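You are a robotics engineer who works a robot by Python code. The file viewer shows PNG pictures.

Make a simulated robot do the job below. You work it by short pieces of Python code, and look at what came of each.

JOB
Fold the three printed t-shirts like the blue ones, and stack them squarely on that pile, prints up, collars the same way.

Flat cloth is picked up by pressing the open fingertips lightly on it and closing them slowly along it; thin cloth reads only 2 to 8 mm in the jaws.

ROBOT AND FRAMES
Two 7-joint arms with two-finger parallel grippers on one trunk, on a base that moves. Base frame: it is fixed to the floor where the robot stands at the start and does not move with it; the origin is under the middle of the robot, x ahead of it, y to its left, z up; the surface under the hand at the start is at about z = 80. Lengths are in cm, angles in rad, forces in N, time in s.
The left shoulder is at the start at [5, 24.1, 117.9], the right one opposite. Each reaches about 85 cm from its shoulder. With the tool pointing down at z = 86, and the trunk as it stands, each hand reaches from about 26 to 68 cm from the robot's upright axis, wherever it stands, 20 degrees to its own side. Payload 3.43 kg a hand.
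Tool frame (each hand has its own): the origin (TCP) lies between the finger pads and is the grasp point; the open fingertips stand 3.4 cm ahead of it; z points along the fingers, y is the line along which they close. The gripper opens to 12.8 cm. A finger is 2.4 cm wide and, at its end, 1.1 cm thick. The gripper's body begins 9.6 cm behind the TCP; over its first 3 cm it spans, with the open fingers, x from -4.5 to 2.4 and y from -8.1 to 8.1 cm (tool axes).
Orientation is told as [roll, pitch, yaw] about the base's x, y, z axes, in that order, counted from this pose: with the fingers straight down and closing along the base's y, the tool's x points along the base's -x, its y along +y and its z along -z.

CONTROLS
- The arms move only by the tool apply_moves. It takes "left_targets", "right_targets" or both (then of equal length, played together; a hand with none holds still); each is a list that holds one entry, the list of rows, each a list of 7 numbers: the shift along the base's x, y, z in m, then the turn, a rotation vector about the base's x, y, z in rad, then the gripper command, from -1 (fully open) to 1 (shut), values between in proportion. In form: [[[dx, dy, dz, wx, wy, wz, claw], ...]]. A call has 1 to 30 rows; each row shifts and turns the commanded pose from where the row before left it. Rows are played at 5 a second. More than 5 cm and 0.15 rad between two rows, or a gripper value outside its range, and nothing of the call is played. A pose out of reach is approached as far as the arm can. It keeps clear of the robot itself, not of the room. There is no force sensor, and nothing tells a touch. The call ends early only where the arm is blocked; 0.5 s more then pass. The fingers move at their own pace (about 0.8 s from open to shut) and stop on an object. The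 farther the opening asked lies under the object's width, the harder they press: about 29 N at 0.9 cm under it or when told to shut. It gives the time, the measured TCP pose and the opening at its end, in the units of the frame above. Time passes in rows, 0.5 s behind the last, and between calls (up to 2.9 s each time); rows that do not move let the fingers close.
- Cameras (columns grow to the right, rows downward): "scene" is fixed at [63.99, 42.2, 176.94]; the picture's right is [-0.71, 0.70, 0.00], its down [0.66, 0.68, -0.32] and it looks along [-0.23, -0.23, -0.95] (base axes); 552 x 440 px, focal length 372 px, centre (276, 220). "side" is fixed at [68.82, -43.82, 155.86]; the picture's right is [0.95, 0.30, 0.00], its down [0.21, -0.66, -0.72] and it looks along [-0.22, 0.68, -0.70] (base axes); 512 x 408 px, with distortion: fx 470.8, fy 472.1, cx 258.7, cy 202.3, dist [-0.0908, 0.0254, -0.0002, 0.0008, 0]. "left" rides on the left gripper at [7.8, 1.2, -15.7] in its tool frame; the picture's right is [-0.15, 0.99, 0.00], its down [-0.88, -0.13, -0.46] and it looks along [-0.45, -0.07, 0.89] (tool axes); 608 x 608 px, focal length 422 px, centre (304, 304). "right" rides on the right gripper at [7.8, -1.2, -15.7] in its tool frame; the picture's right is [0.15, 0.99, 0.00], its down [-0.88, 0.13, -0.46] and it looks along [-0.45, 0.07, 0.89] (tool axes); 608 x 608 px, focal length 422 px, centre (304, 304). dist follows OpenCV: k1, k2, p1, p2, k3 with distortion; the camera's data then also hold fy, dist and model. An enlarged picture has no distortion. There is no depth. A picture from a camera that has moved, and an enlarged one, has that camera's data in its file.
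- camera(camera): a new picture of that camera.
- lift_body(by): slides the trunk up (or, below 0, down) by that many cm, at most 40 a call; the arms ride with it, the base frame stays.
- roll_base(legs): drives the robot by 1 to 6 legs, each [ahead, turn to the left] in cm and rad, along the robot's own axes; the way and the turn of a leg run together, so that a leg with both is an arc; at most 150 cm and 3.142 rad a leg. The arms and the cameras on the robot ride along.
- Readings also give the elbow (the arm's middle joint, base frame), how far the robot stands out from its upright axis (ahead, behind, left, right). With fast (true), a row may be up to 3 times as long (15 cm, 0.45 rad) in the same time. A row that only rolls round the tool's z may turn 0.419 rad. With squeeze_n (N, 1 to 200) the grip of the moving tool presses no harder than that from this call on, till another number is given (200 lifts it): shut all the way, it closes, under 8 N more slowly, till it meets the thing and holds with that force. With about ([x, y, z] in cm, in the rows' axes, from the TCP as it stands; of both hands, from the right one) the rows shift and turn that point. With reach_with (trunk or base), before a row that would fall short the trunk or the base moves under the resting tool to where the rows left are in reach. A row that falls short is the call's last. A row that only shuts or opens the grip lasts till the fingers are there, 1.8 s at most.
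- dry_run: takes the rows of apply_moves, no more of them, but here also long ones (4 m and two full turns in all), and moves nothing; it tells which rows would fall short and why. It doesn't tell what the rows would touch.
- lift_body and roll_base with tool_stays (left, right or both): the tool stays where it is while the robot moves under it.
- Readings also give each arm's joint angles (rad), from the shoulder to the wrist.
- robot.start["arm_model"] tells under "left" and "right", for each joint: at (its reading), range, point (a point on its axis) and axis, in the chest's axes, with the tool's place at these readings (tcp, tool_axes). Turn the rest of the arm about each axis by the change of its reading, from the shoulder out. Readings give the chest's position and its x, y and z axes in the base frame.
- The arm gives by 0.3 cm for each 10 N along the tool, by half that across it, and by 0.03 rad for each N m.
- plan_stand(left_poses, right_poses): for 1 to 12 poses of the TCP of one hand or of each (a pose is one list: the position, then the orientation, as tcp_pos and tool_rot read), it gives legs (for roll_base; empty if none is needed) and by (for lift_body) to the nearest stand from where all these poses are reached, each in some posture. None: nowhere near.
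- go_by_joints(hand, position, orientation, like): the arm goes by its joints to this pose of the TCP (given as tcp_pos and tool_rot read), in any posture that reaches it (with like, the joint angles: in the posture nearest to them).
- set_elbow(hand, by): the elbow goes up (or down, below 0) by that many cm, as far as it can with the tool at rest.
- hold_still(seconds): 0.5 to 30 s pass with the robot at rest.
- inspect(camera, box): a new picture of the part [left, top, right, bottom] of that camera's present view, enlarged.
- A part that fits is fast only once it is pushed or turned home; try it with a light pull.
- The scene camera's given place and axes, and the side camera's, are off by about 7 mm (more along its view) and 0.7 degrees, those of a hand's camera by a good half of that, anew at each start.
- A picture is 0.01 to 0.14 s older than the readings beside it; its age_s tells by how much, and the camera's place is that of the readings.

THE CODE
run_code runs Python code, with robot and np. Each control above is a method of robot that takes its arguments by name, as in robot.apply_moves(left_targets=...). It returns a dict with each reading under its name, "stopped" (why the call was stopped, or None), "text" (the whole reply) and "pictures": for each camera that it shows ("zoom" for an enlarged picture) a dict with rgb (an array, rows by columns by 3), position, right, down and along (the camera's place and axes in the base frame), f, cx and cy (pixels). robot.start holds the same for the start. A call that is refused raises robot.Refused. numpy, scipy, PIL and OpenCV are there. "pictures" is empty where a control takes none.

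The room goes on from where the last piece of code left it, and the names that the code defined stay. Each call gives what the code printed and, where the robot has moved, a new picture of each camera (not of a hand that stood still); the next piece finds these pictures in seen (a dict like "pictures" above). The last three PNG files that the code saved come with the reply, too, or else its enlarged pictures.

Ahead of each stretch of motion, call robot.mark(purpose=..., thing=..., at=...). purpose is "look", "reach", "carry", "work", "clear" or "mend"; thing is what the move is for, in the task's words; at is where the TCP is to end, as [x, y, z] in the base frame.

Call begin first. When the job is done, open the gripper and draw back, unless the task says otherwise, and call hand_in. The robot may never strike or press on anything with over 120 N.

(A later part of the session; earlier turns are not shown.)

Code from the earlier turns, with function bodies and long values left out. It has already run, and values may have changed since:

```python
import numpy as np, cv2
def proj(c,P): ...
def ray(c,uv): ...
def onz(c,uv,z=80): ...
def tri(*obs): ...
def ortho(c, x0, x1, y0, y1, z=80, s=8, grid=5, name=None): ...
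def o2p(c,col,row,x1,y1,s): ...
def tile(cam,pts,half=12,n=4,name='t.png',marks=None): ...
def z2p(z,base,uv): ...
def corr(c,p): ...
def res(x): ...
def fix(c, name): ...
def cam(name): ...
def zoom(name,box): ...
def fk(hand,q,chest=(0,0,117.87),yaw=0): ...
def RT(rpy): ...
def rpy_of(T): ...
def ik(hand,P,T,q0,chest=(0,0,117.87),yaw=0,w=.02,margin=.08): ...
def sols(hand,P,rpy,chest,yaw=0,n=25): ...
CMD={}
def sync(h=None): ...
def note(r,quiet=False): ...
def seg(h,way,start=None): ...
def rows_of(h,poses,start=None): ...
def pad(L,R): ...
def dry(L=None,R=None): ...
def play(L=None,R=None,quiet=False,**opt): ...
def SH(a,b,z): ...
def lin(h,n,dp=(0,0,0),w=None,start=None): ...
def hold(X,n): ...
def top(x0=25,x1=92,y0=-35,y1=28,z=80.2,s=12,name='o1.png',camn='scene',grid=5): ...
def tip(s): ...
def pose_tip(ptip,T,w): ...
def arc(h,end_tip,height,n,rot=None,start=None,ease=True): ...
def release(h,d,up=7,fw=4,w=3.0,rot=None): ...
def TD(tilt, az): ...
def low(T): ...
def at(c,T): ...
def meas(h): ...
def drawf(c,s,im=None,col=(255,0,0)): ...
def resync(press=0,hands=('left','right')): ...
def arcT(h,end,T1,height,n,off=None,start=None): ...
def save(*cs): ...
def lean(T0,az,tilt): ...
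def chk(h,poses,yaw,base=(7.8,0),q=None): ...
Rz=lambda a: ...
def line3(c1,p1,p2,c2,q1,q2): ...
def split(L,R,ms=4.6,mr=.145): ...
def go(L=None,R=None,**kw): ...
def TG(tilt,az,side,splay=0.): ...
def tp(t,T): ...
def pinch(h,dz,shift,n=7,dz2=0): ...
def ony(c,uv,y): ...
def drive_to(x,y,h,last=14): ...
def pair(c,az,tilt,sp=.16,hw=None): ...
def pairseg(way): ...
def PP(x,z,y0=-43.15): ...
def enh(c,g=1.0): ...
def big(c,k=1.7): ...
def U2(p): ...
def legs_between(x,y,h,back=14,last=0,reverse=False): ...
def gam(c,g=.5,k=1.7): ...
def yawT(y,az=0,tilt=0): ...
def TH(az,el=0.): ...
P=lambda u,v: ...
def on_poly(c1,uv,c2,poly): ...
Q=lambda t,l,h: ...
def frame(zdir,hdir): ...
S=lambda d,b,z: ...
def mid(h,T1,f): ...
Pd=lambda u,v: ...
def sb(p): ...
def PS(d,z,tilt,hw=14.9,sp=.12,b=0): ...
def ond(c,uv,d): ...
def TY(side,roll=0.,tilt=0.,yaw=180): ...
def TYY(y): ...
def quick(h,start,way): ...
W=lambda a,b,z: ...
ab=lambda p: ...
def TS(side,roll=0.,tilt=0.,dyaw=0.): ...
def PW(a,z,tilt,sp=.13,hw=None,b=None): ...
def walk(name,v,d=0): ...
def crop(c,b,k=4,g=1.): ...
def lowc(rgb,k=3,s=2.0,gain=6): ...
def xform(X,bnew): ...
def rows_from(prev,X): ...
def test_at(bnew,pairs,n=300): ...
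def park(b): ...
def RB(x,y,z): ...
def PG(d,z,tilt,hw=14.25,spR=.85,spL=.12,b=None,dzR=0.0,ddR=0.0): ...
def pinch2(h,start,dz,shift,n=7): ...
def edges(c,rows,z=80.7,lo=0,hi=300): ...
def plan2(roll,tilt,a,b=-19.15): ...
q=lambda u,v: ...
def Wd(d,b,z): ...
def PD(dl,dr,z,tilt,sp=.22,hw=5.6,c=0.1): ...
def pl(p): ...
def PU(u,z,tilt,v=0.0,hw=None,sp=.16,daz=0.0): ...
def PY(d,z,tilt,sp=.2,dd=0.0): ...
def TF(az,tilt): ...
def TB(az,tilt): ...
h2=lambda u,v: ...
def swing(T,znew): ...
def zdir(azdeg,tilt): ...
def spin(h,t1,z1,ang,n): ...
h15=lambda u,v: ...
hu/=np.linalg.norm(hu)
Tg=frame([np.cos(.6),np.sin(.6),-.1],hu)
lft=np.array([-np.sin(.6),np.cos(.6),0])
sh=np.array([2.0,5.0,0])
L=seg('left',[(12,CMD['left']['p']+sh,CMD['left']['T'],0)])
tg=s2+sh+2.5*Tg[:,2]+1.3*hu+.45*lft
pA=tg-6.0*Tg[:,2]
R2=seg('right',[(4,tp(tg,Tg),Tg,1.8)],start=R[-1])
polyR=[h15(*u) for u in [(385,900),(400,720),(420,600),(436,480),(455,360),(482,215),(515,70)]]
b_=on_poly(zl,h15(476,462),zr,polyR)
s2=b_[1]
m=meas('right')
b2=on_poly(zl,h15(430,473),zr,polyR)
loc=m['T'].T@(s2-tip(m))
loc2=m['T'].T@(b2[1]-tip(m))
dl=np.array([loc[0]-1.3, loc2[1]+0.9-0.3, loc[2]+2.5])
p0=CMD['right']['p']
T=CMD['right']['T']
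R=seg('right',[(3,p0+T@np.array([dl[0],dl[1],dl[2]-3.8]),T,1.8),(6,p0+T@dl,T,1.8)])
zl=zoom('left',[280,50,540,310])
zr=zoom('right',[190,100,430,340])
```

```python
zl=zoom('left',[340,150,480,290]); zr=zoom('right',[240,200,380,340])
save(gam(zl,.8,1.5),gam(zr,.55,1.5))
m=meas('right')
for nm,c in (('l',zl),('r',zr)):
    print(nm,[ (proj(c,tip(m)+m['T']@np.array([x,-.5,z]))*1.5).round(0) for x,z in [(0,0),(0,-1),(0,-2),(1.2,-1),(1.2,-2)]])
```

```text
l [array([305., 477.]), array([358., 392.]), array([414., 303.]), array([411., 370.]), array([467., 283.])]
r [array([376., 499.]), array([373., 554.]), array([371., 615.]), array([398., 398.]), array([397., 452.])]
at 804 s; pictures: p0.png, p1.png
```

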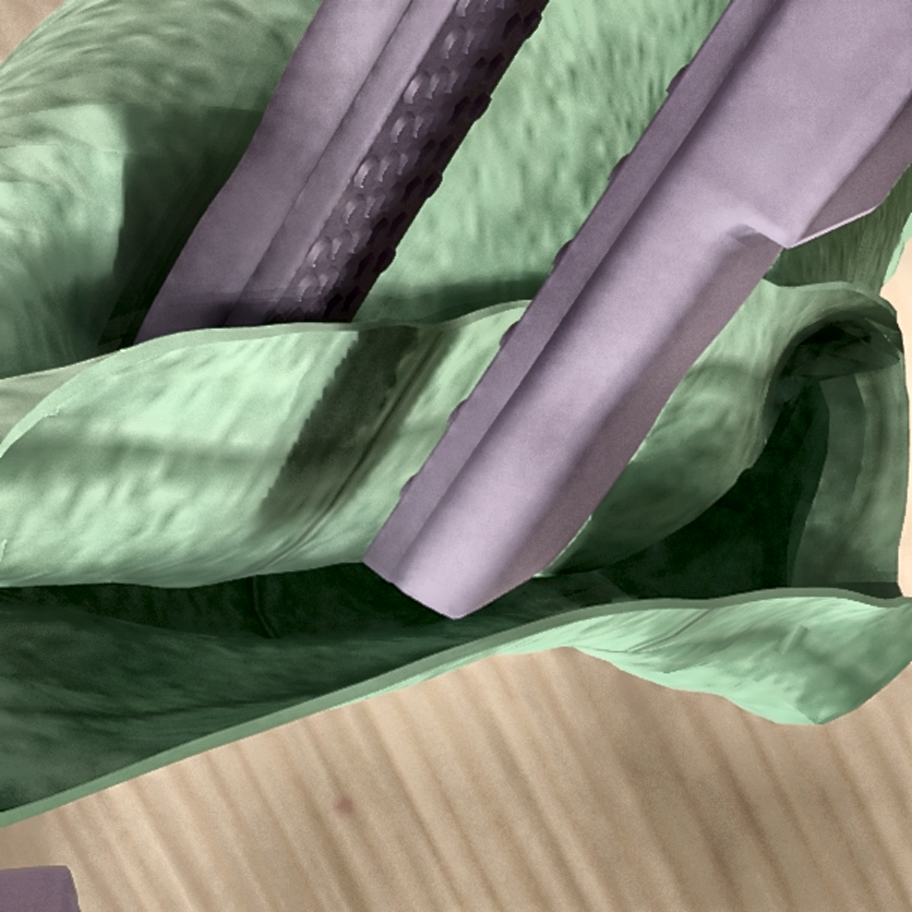

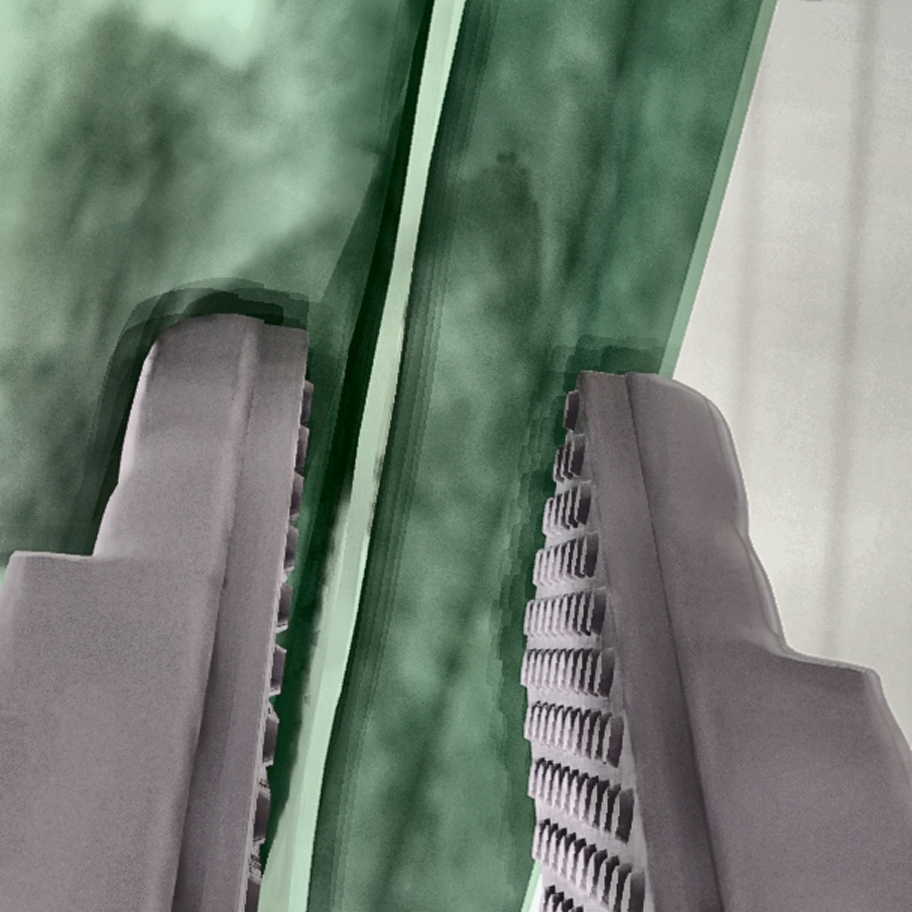

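```python
R=lin('right',2,dp=T@np.array([-.15,0,1.0]))
R+=lin('right',4,dp=T@np.array([0,-.55,0]),w=0,start=R[-1]); R+=hold(R,2)
r=go(None,R)
zl=zoom('left',[340,150,480,290]); zr=zoom('right',[240,200,380,340])
save(gam(zl,.8,1.5),gam(zr,.55,1.5))
```

```text
right n 14 max step 0.75 0.0
every row is in reach
t 807.2 stop None base [4.91, 21.77, 0.066] chest [5.02, 21.86, 117.73]
  left [58.35, 32.93, 133.0] [-0.441, 0.111, 1.203] open 0.24 | cmd [ 58.29  32.85 133.06] q [ 2.29  0.3  -1.54  0.98  1.99 -1.68  1.98]
  right [56.2, 30.36, 121.51] [0.96, -1.396, -0.37] open 0.25 | cmd [ 56.07  30.23 121.65] q [ 1.45  0.43 -1.23  2.17  0.28 -1.25  1.36]
at 807 s; pictures: scene, right, side, p0.png, p1.png
```

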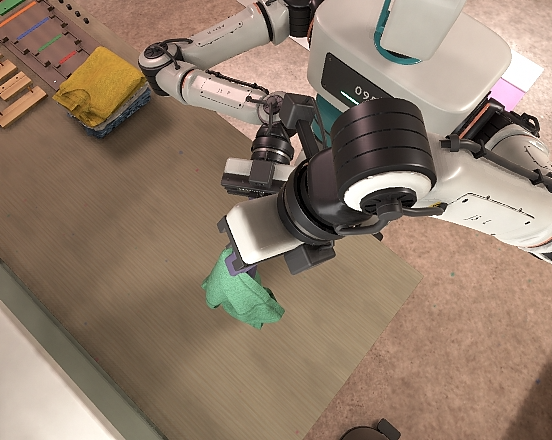

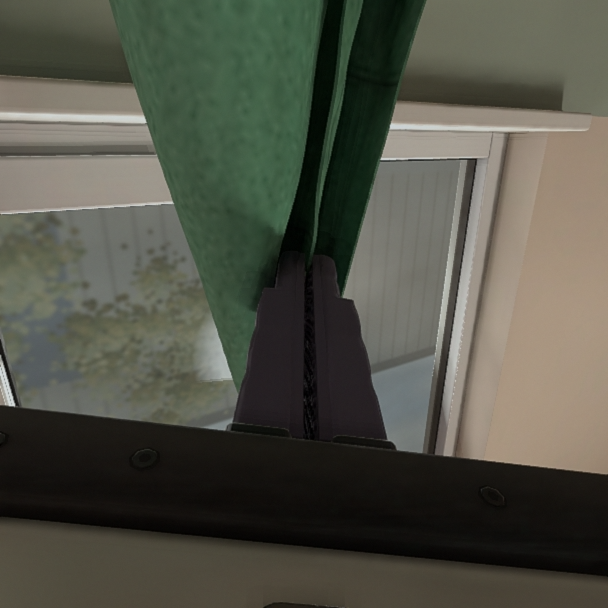

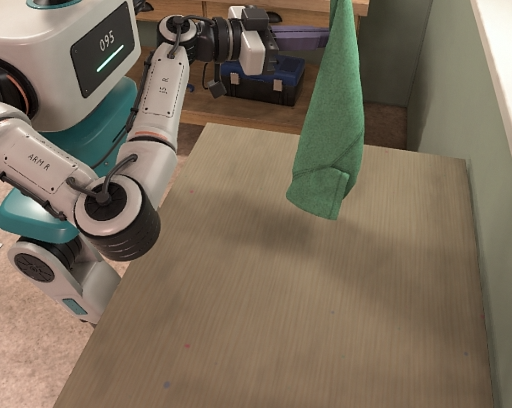

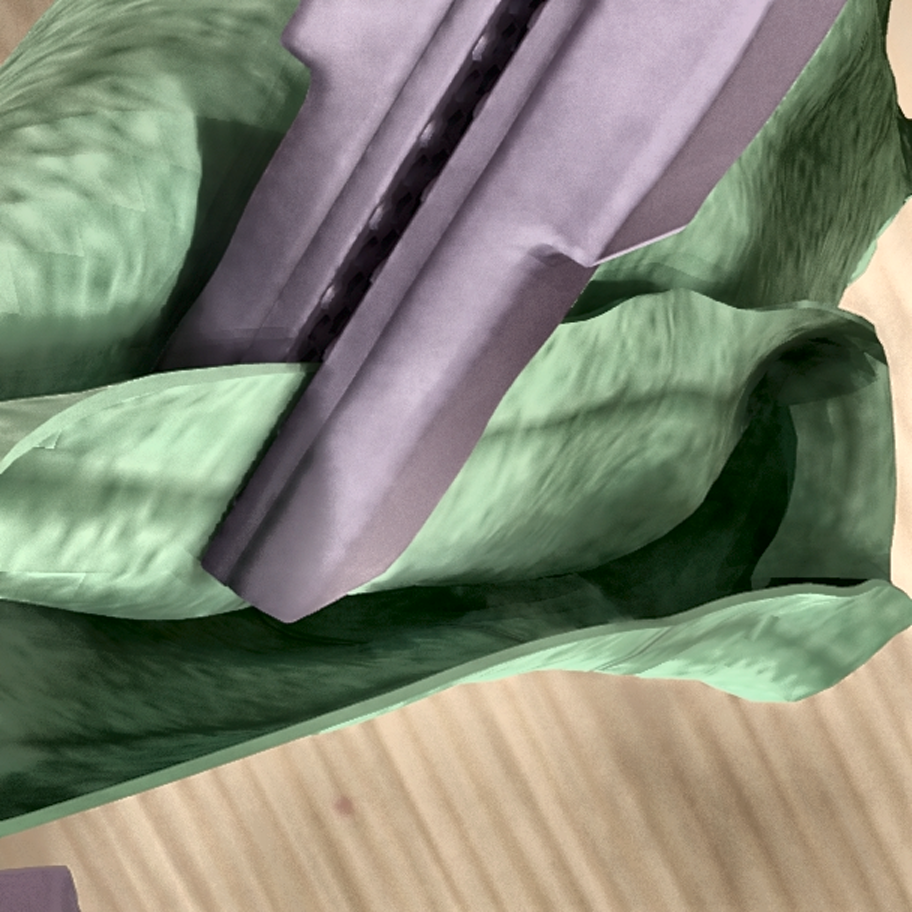

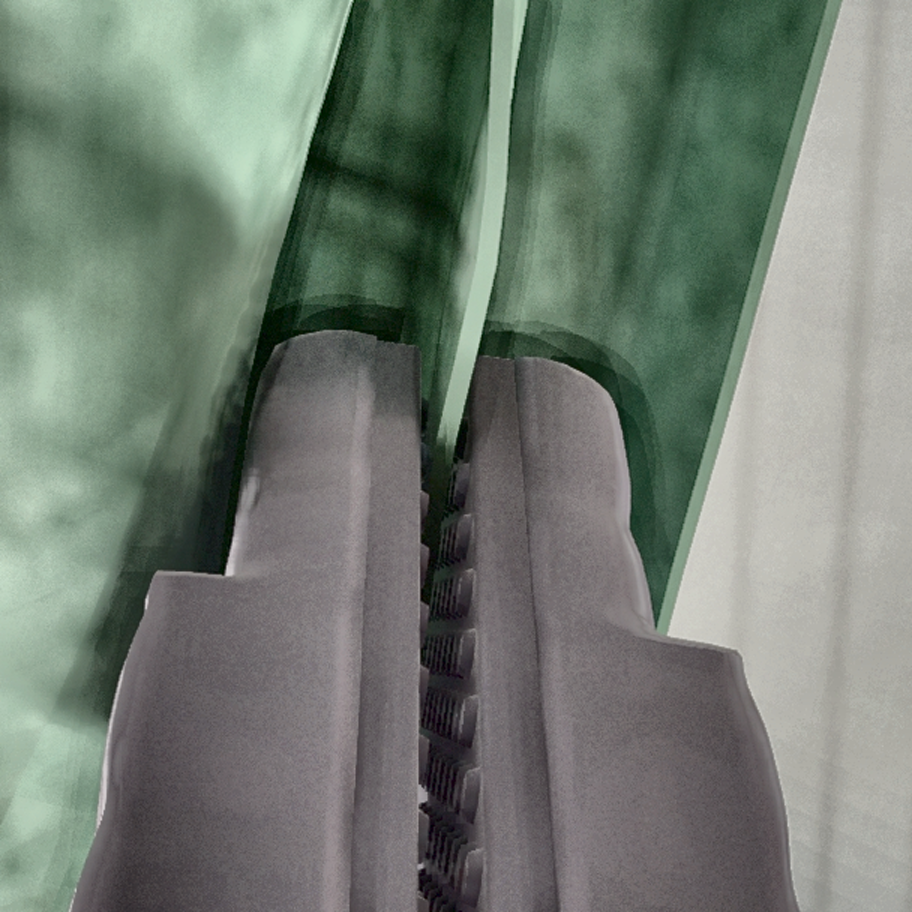

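```python
resync(); CMD['left']['w']=0; CMD['right']['w']=0
TL0=CMD['left']['T']
T1=TB(np.radians(25),.95); T2=TB(np.radians(12),.6)
R=seg('right',[(8,tp([57,28,130],T1),T1,0),(4,tp([56,26.5,133],TB(np.radians(21),.82)),TB(np.radians(21),.82),0),(9,tp([52,18,138],T2),T2,0)])
L=seg('left',[(8,tp([60.3,36.3,131.5],TL0),TL0,0)])
L+=seg('left',[(2,tp([60.3,36.0,132.5],TL0),TL0,3.0),(2,tp([59.3,37.2,134],TL0),TL0,3.5)],start=L[-1])
sv=dict(CMD['left']); CMD['left']=L[-1]
X=spin('left',[54,45,125],zdir(-65,.75),np.radians(-160),22)
CMD['left']=sv
L+=X
print(X[-1]['T'].round(2))
TLw=TG(.35,0,1,1.1)
L+=seg('left',[(7,tp([52,42,113],TLw),TLw,4.0)],start=L[-1])
print([round(float(np.linalg.norm(tip(a)-tip(b))),1) for a,b in zip(L,R)][:12])
a_,b_=split(L,R); print(len(a_)); print(dry(a_[:30],b_[:30]))
```

```text
[[ 0.18  0.94  0.29]
 [ 0.79  0.04 -0.62]
 [-0.59  0.34 -0.73]]
[7.7, 6.9, 6.5, 6.5, 6.8, 7.4, 8.1, 9.1, 9.2, 9.5, 10.2, 11.2]
51
left n 30 max step 1.36 0.137
right n 30 max step 1.68 0.068
every row is in reach
True
at 809 s; pictures: scene, side
```

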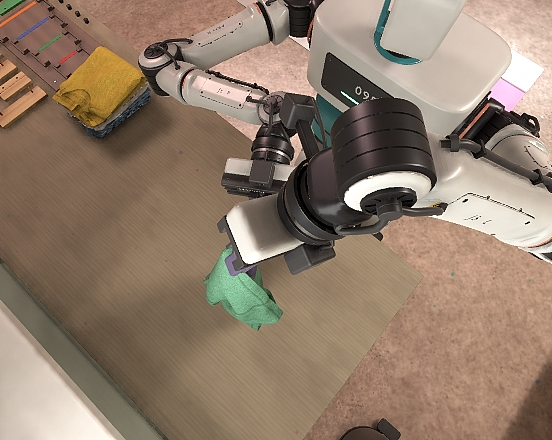

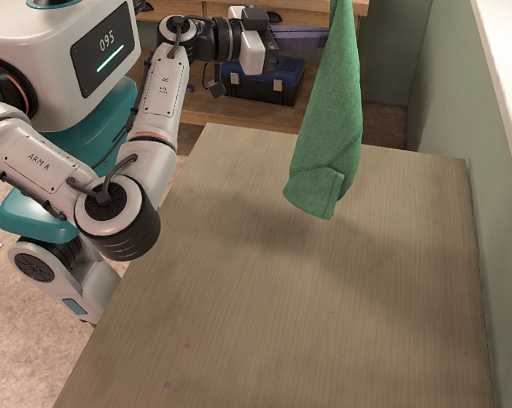

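```python
R=seg('right',[(8,tp([57,28,130],T1),T1,0)]); R+=hold(R,3)
R+=seg('right',[(4,tp([55.5,25.5,134],TB(np.radians(20),.8)),TB(np.radians(20),.8),0),(8,tp([52,18,138],T2),T2,0)],start=R[-1])
robot.mark(purpose='work',thing='green t-shirt, hang it from the right hand',at=[float(v) for v in R[-1]['p']])
r=go(L,R)
save(big(cam('scene')),big(cam('side')),gam(cam('left'),.8))
```

```text
left n 54 max step 1.9 0.137
right n 54 max step 2.45 0.12
every row is in reach
t 820.7 stop None base [4.91, 21.77, 0.066] chest [5.1, 21.82, 117.66]
  left [51.46, 45.08, 114.46] [0.675, -0.994, -2.156] open 4.0 | cmd [ 51.47  45.03 114.45] q [ 1.33  1.16 -1.04  1.64  2.44 -1.24 -1.41]
  right [50.13, 17.57, 140.94] [0.006, -0.599, 0.206] open 0.25 | cmd [ 50.12  17.6  140.81] q [ 2.46  0.3  -1.36  1.22  1.8  -1.87  0.89]
at 821 s; pictures: scene, right, left, side, p0.png, p1.png, p2.png
```

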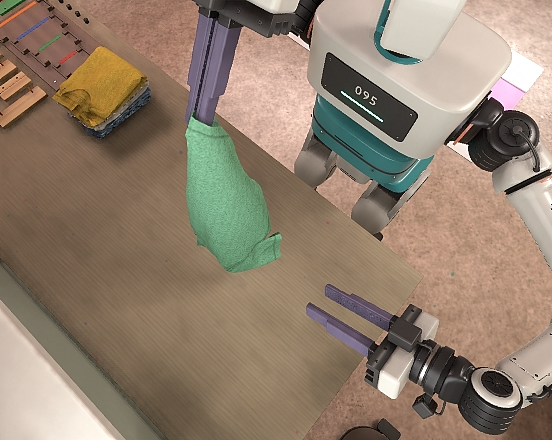

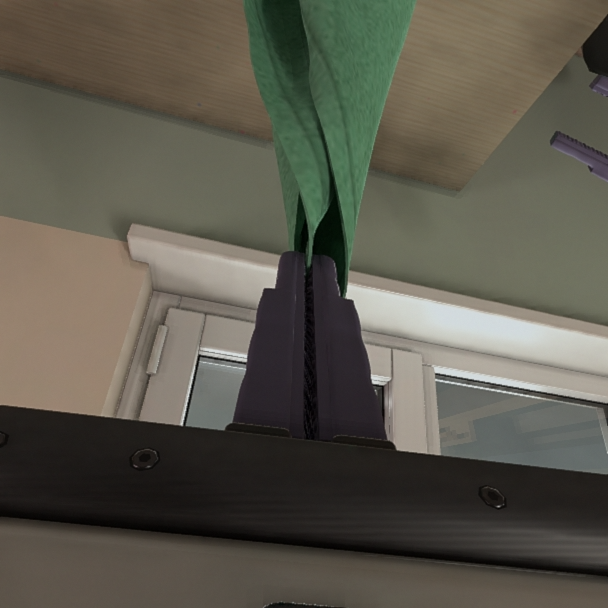

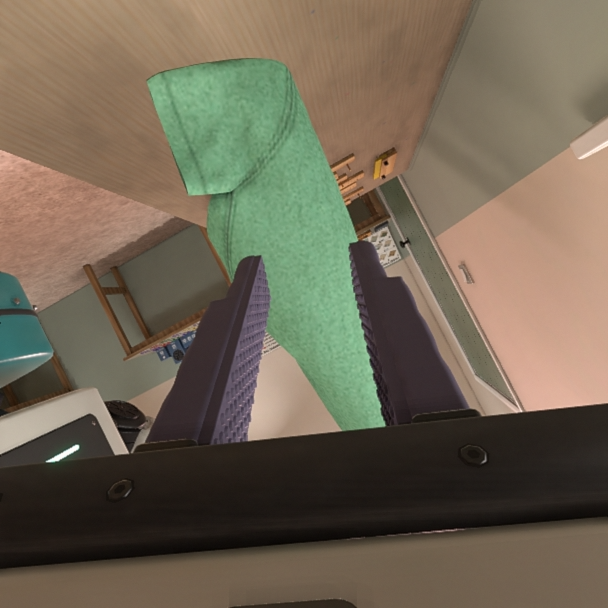

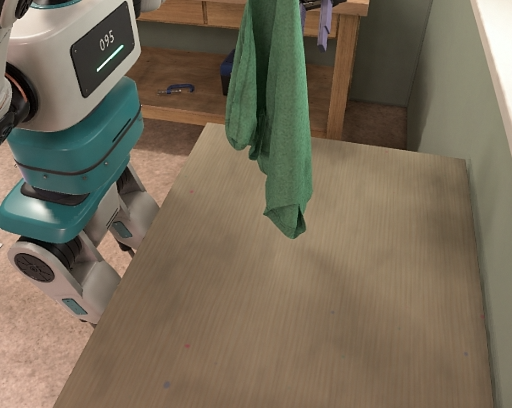

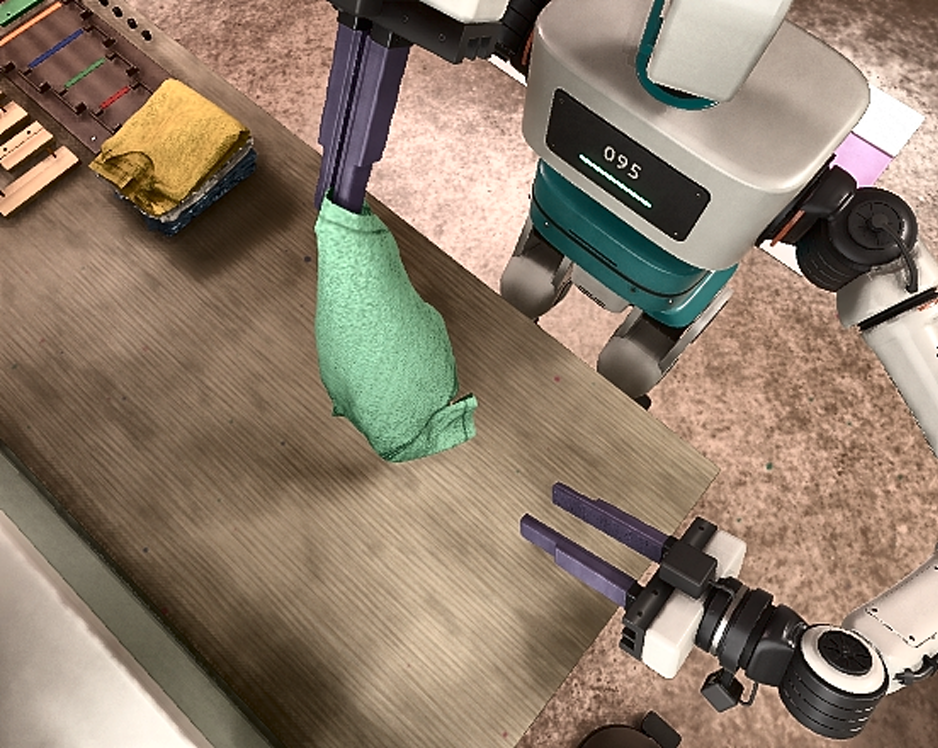

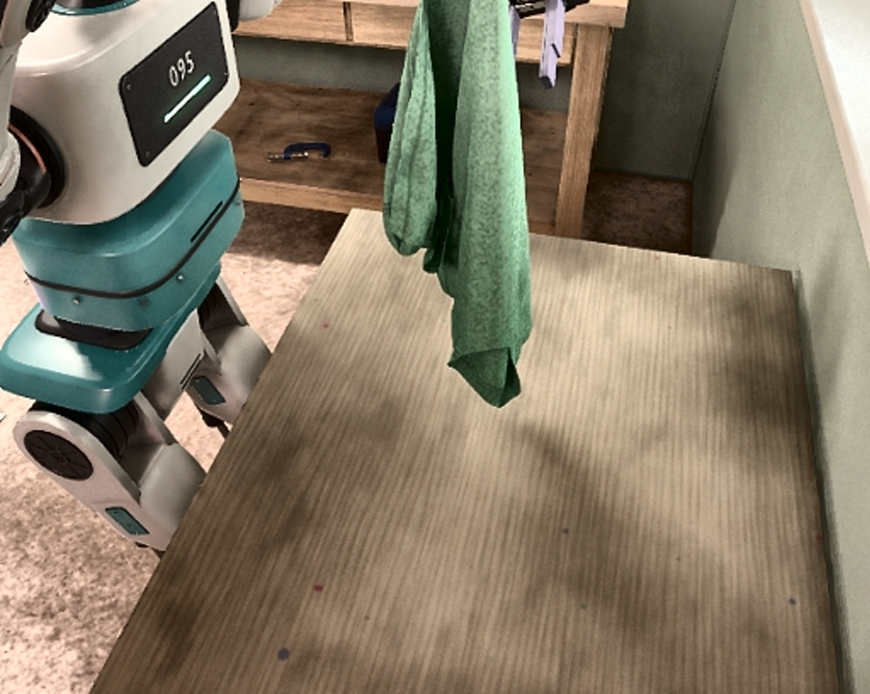

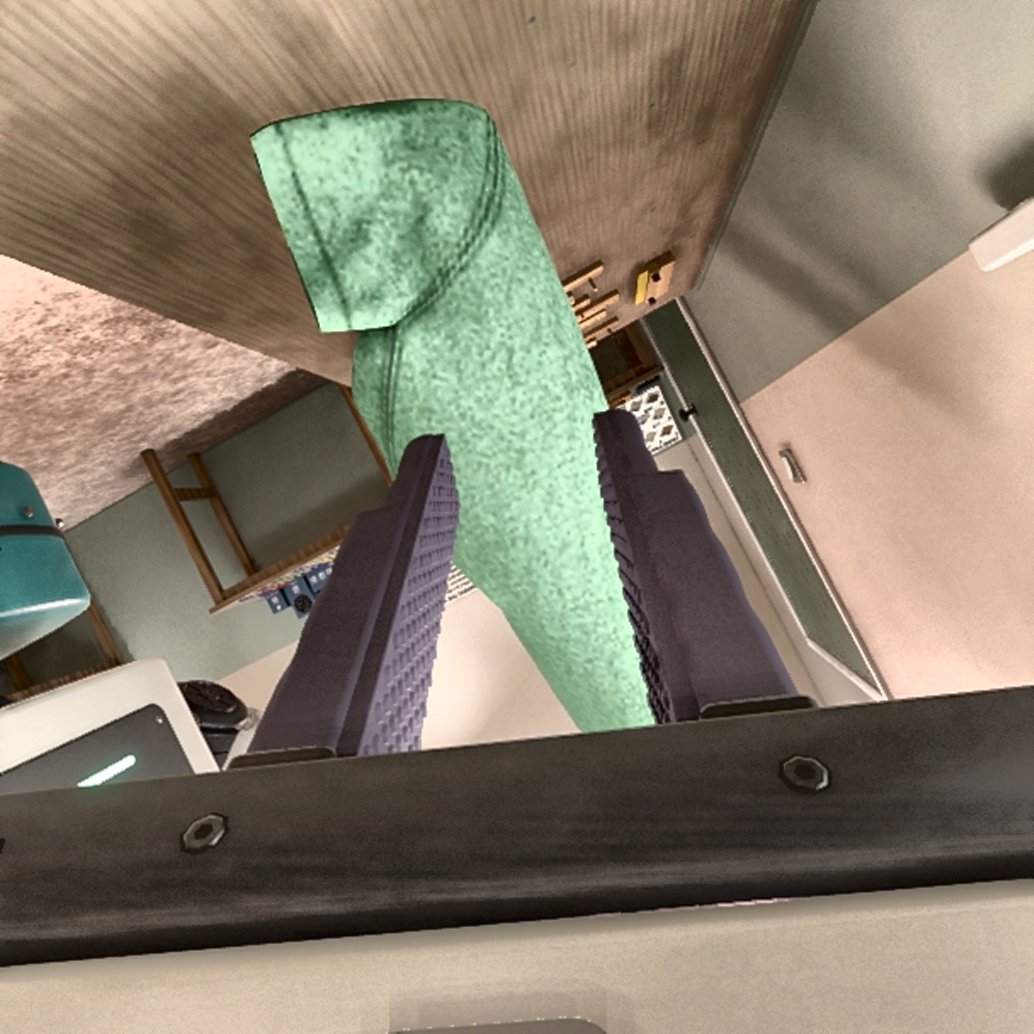

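```python
zd=zoom('side',[190,0,350,250]); zd2=zoom('side',[210,80,300,180]); zr=zoom('right',[180,0,470,290]); zs=zoom('scene',[170,100,310,290])
save(gam(zd,.7,2),gam(zd2,.6,2),gam(zr,.6,1.4))
```

```text
at 823 s; pictures: p0.png, p1.png, p2.png
```

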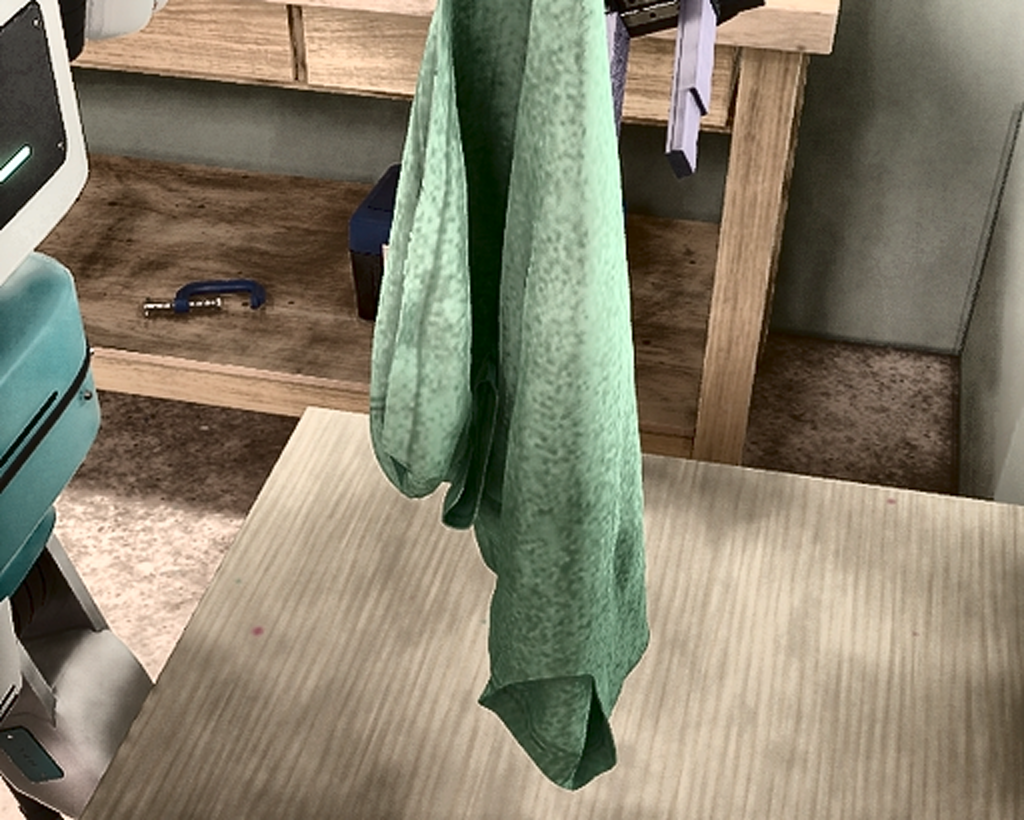

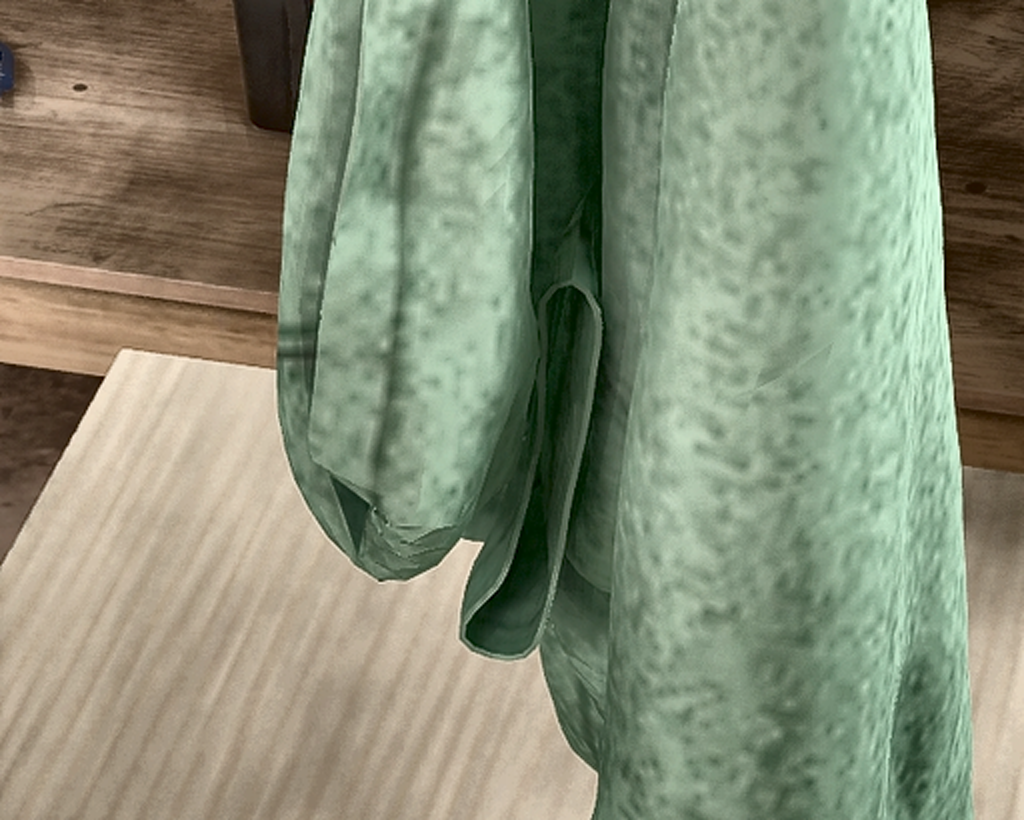

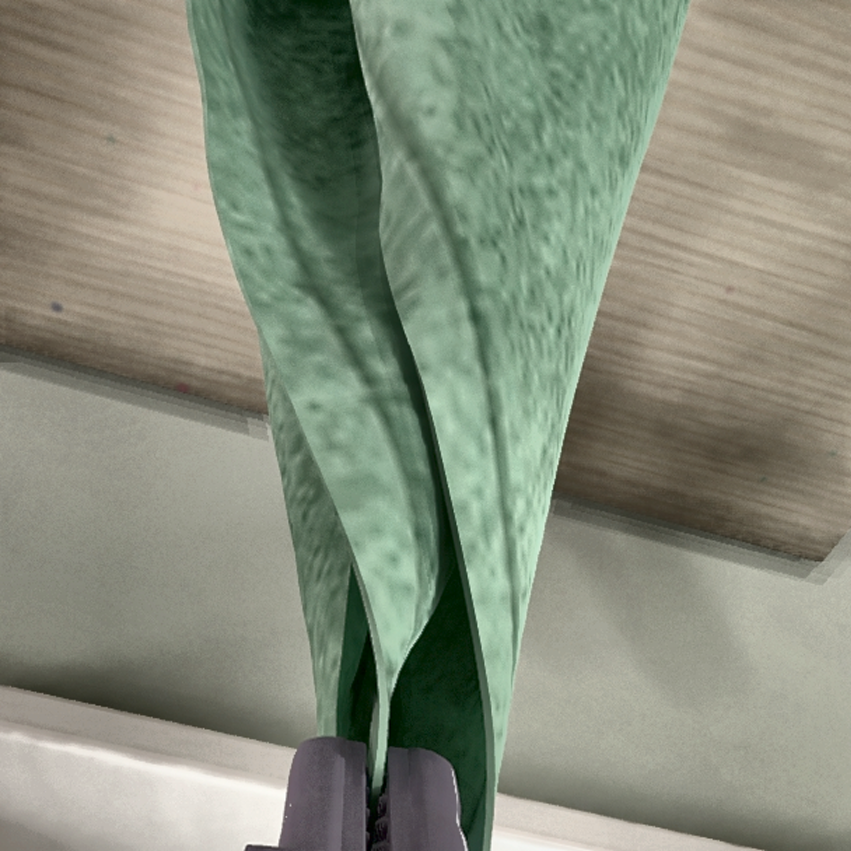

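```python
resync(); CMD['right']['w']=0
def THL(azd,el): return TB(np.radians(azd),np.pi/2-el)
for tipR,azd,tl_ in [([57,6,137],-45,.55),([58,2,137],-45,.6),([55,4,137],-55,.6),([58,4,137],-35,.6)]:
    T3=TB(np.radians(azd),tl_)
    R=seg('right',[(14,tp(tipR,T3),T3,0)])
    TLw=THL(-52,.35)
    L=seg('left',[(14,tp([tipR[0]-11,tipR[1]+16,111],TLw),TLw,2.2)])
    print(tipR,azd); dry(*split(L,R))
```

```text
[57, 6, 137] -45
left n 14 max step 1.57 0.052
right n 14 max step 0.84 0.071
every row is in reach
[58, 2, 137] -45
left n 14 max step 1.82 0.052
right n 14 max step 1.12 0.071
every row is in reach
[55, 4, 137] -55
left n 14 max step 1.75 0.052
right n 14 max step 0.9 0.084
left hand would fall short: row 13, 14 (row 13: joint 4 at its end (1 is at the shoulder); short by 1.0 cm and 0.035 rad; the last pose is in reach with the trunk moved by -10.0 cm; with reach_with the robot looks for a place from which the rows are in reach)
[58, 4, 137] -35
left n 14 max step 1.68 0.052
right n 14 max step 1.0 0.059
every row is in reach
at 823 s; pictures: scene, side
```

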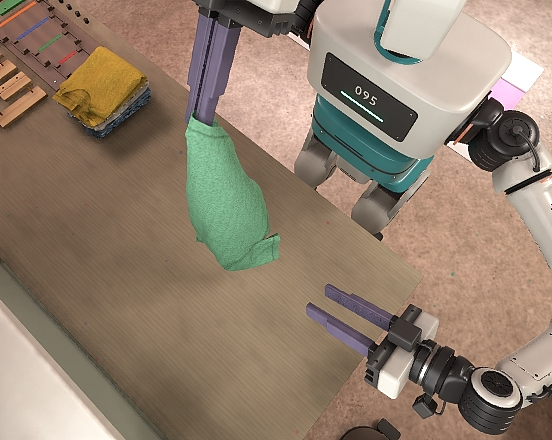

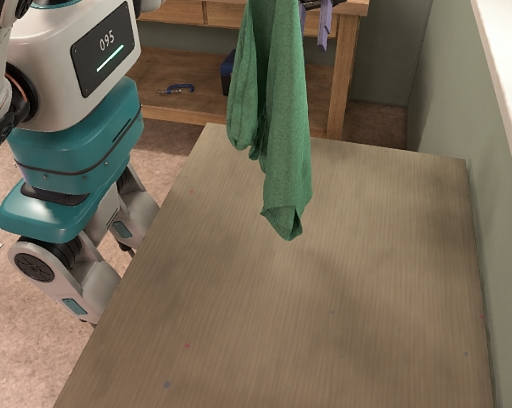

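```python
T3=TB(np.radians(-50),.55); TLw=THL(-54,.33)
R=seg('right',[(16,tp([57.5,5,137.5],T3),T3,0)]); L=seg('left',[(16,tp([47.5,22,111],TLw),TLw,2.2)])
robot.mark(purpose='reach',thing='green t-shirt, second hem corner',at=[52,11,110])
if dry(*split(L,R)):
    r=go(L,R)
    r=robot.hold_still(seconds=1.0); note(r,True)
    save(big(cam('scene')),gam(cam('left'),.7))
```

```text
left n 16 max step 1.34 0.044
right n 16 max step 0.8 0.068
every row is in reach
left n 16 max step 1.34 0.044
right n 16 max step 0.8 0.068
every row is in reach
t 827.4 stop None base [4.91, 21.77, 0.066] chest [5.15, 21.85, 117.64]
  left [45.46, 24.52, 112.04] [0.011, -1.238, -0.953] open 2.66 | cmd [ 45.61  24.6  112.1 ] q [ 1.4   0.95 -1.29  2.46  0.85 -0.69  0.81]
  right [56.33, 6.33, 140.33] [-0.007, -0.547, -0.867] open 0.25 | cmd [ 56.36   6.36 140.4 ] q [ 2.59 -0.01 -2.17  0.62  2.   -2.02  1.24]
at 829 s; pictures: scene, right, left, side, p0.png, p1.png
```

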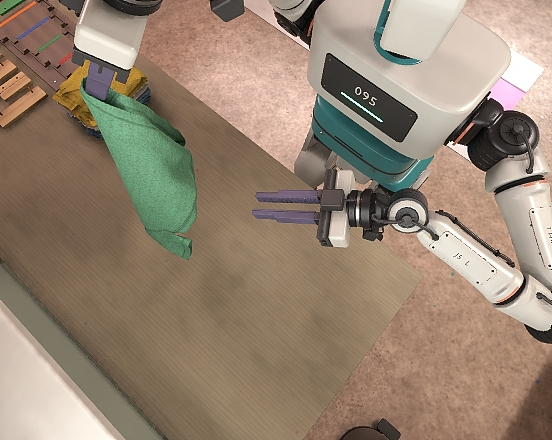

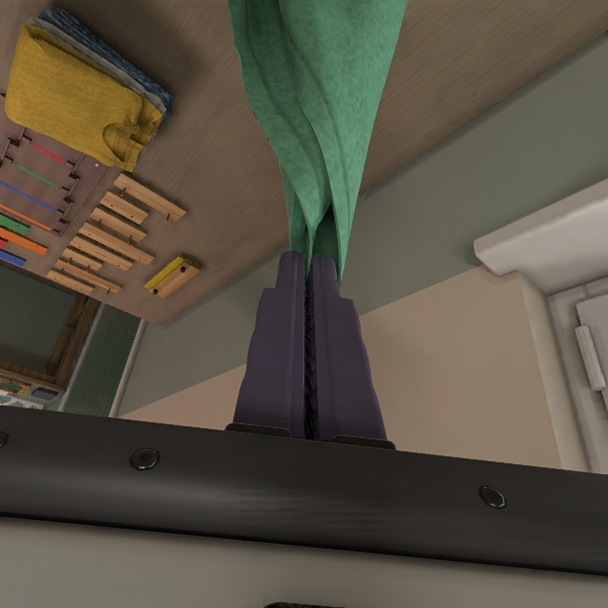

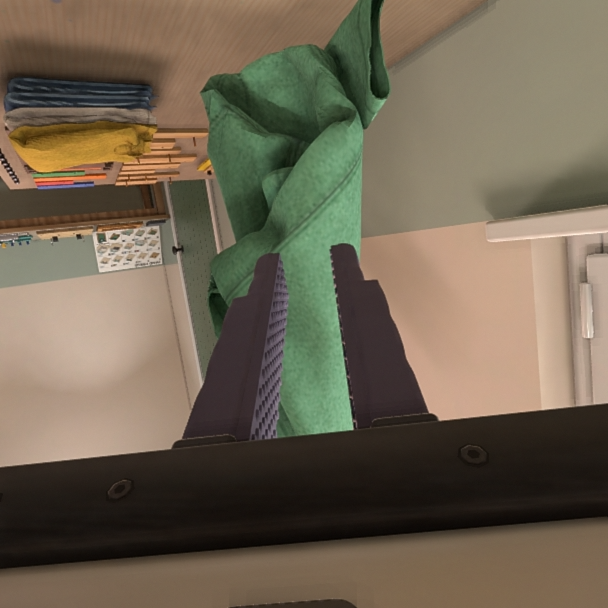

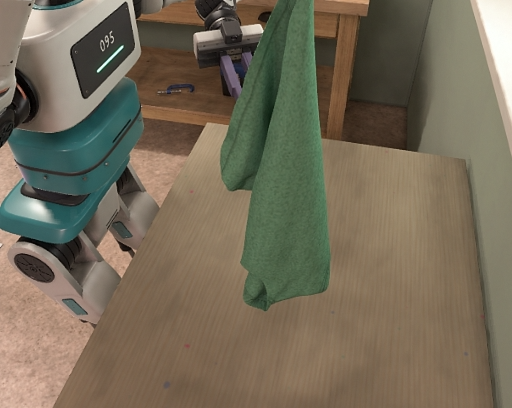

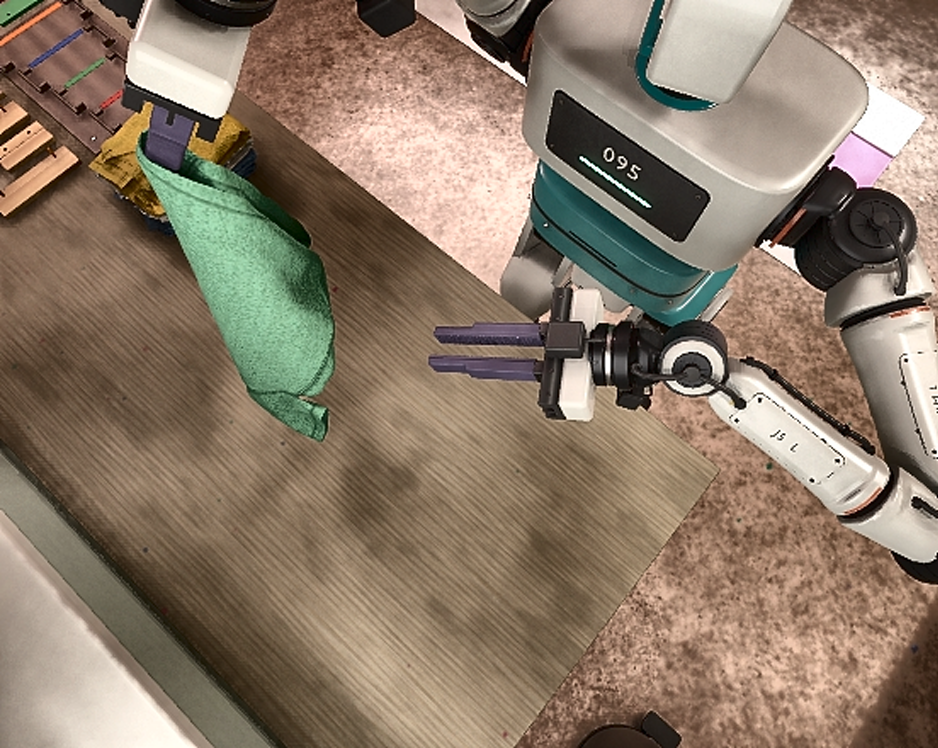

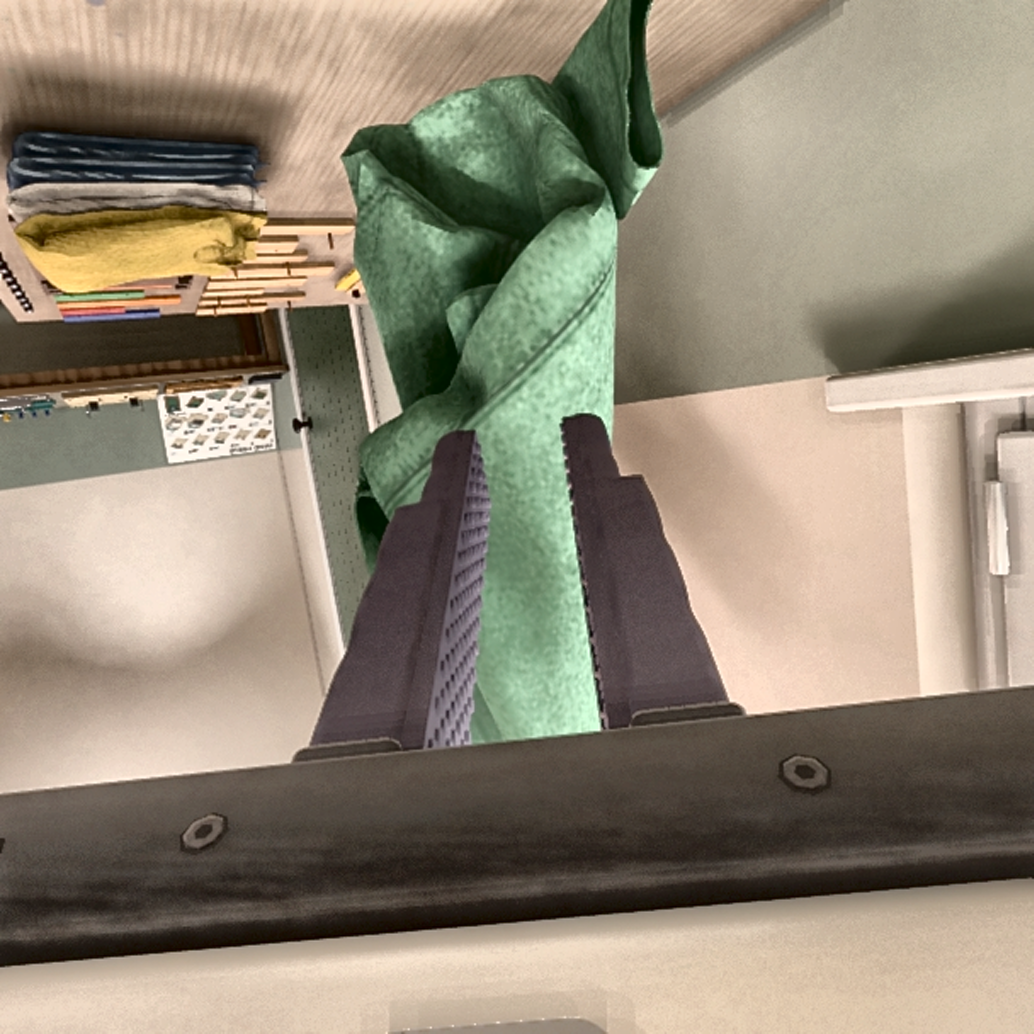

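```python
zl=zoom('left',[185,225,305,345]); zd=zoom('side',[200,110,290,200]); zs=zoom('scene',[140,105,220,185])
save(gam(zl,.6,1.5),gam(zd,.6,2),gam(zs,.7,2))
```

```text
at 830 s; pictures: p0.png, p1.png, p2.png
```

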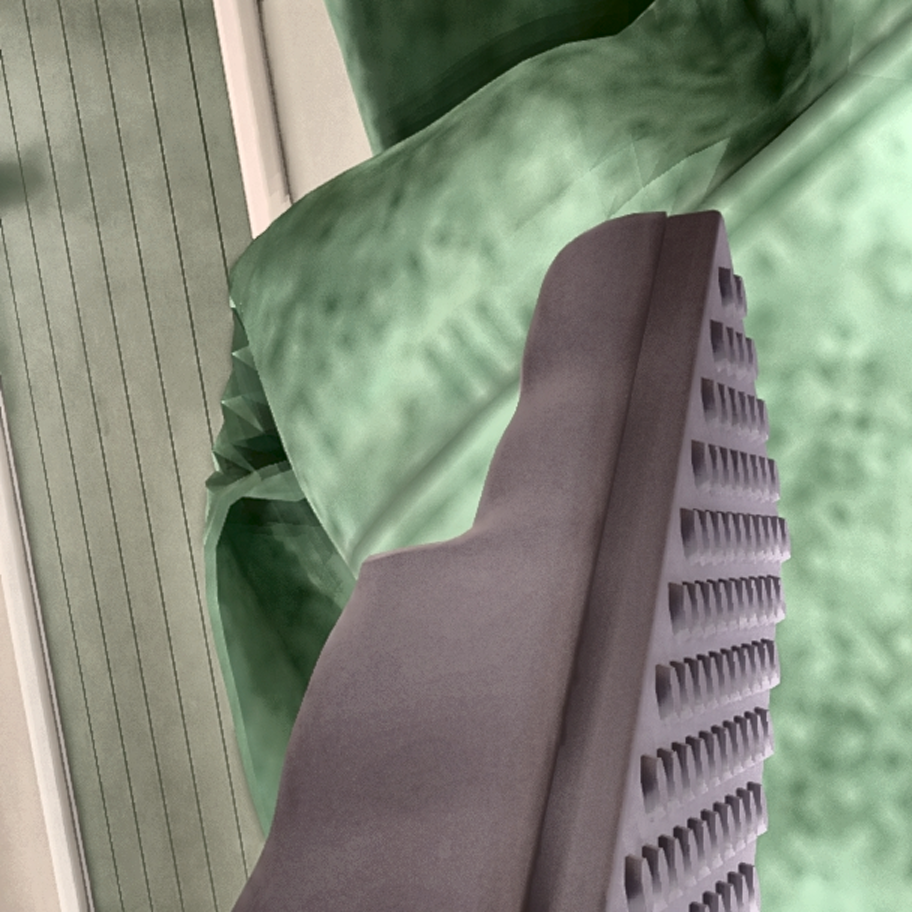

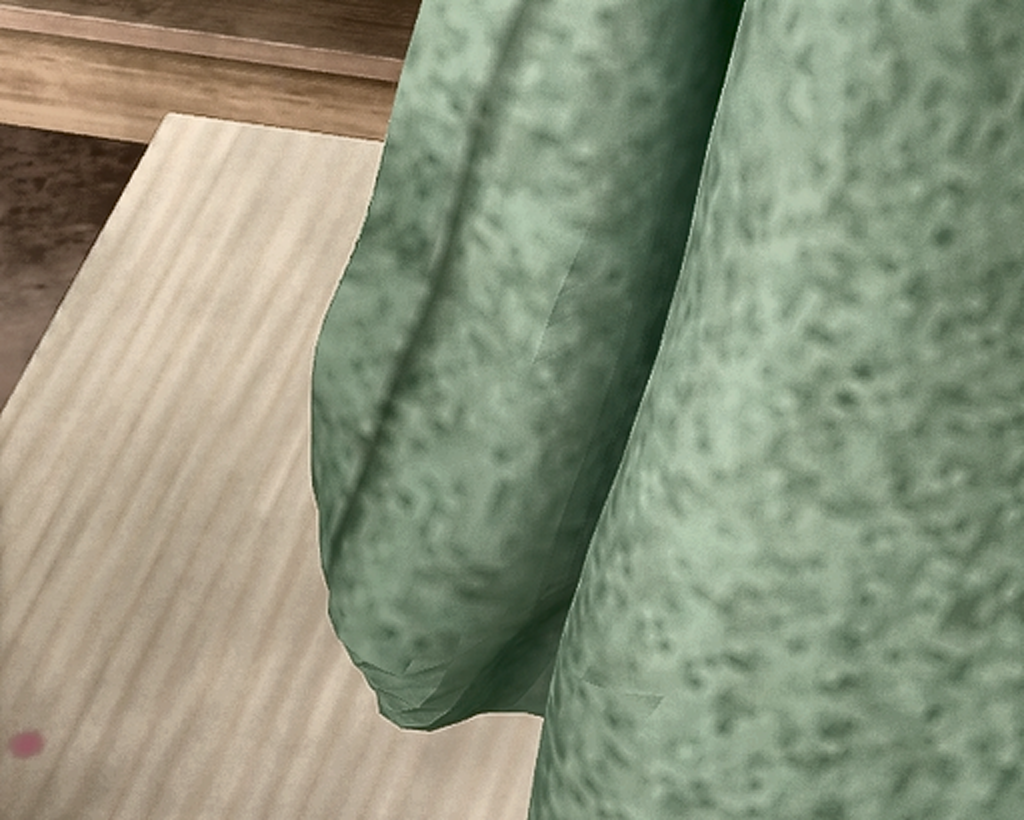

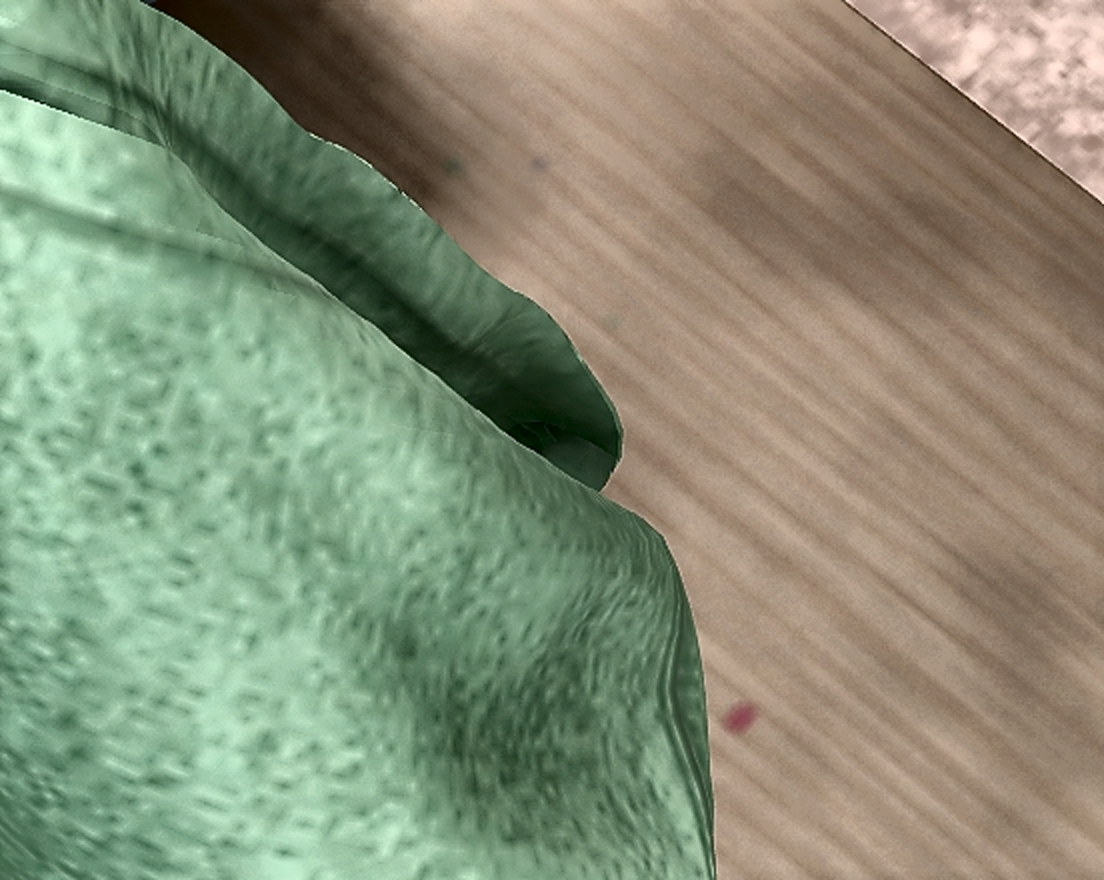

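```python
cl=cam('left'); cs=cam('scene')
backL=[h15(*u) for u in [(215,490),(207,560),(215,650),(240,760),(265,840)]]
for uv in [(622,440),(590,370),(530,298)]:
    print('back edge',on_poly(zs,h2(*uv),zl,backL))
frontS=[h2(*u) for u in [(400,345),(500,430),(600,490),(640,515),(665,540),(680,590),(700,680),(712,780),(714,870)]]
print('seam sil',on_poly(zl,h15(352,562),zs,frontS))
seamS=[h2(*u) for u in [(664,545),(672,600),(668,680),(680,740),(705,820),(712,870)]]
for uv in [h15(352,562),h15(440,470),h15(520,395),h15(730,205),h15(900,50)]:
    print('seam',on_poly(zl,uv,zs,seamS))
print('bottom',on_poly(zd,h2(410,728),zl,[h15(*u) for u in [(232,300),(235,265),(290,205),(380,150),(520,65)]]))
print(tip(meas('right')))
```

```text
back edge (np.float64(0.31406272882032793), array([ 48.98,   3.95, 112.85]), array([139.37, 361.37]))
back edge (np.float64(0.31340653396096146), array([ 48.96,   3.71, 114.83]), array([152.74, 474.7 ]))
back edge (np.float64(7.100109762716931), array([ 49.28,   3.04, 116.54]), array([176.67, 560.  ]))
seam sil (np.float64(0.25921158099753117), array([ 49.78,   6.04, 113.17]), array([329.94, 267.44]))
seam (np.float64(6.004124637487812), array([ 49.79,   6.19, 113.14]), array([332. , 272.5]))
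seam (np.float64(0.3675677166285304), array([ 50.56,   7.  , 112.29]), array([335.44, 311.28]))
seam (np.float64(0.34008238977682637), array([ 51.31,   7.67, 111.61]), array([335.23, 346.15]))
seam (np.float64(5.57967481859359), array([ 52.78,  10.04, 109.95]), array([356., 435.]))
seam (np.float64(112.52667627123144), array([ 53.58,  10.42, 109.08]), array([356., 435.]))
bottom (np.float64(0.2748937768704055), array([ 50.47,   3.08, 109.62]), array([169.83, 162.31]))
[ 57.45   4.97 137.43]
at 830 s; pictures: none, as the robot has not moved
```

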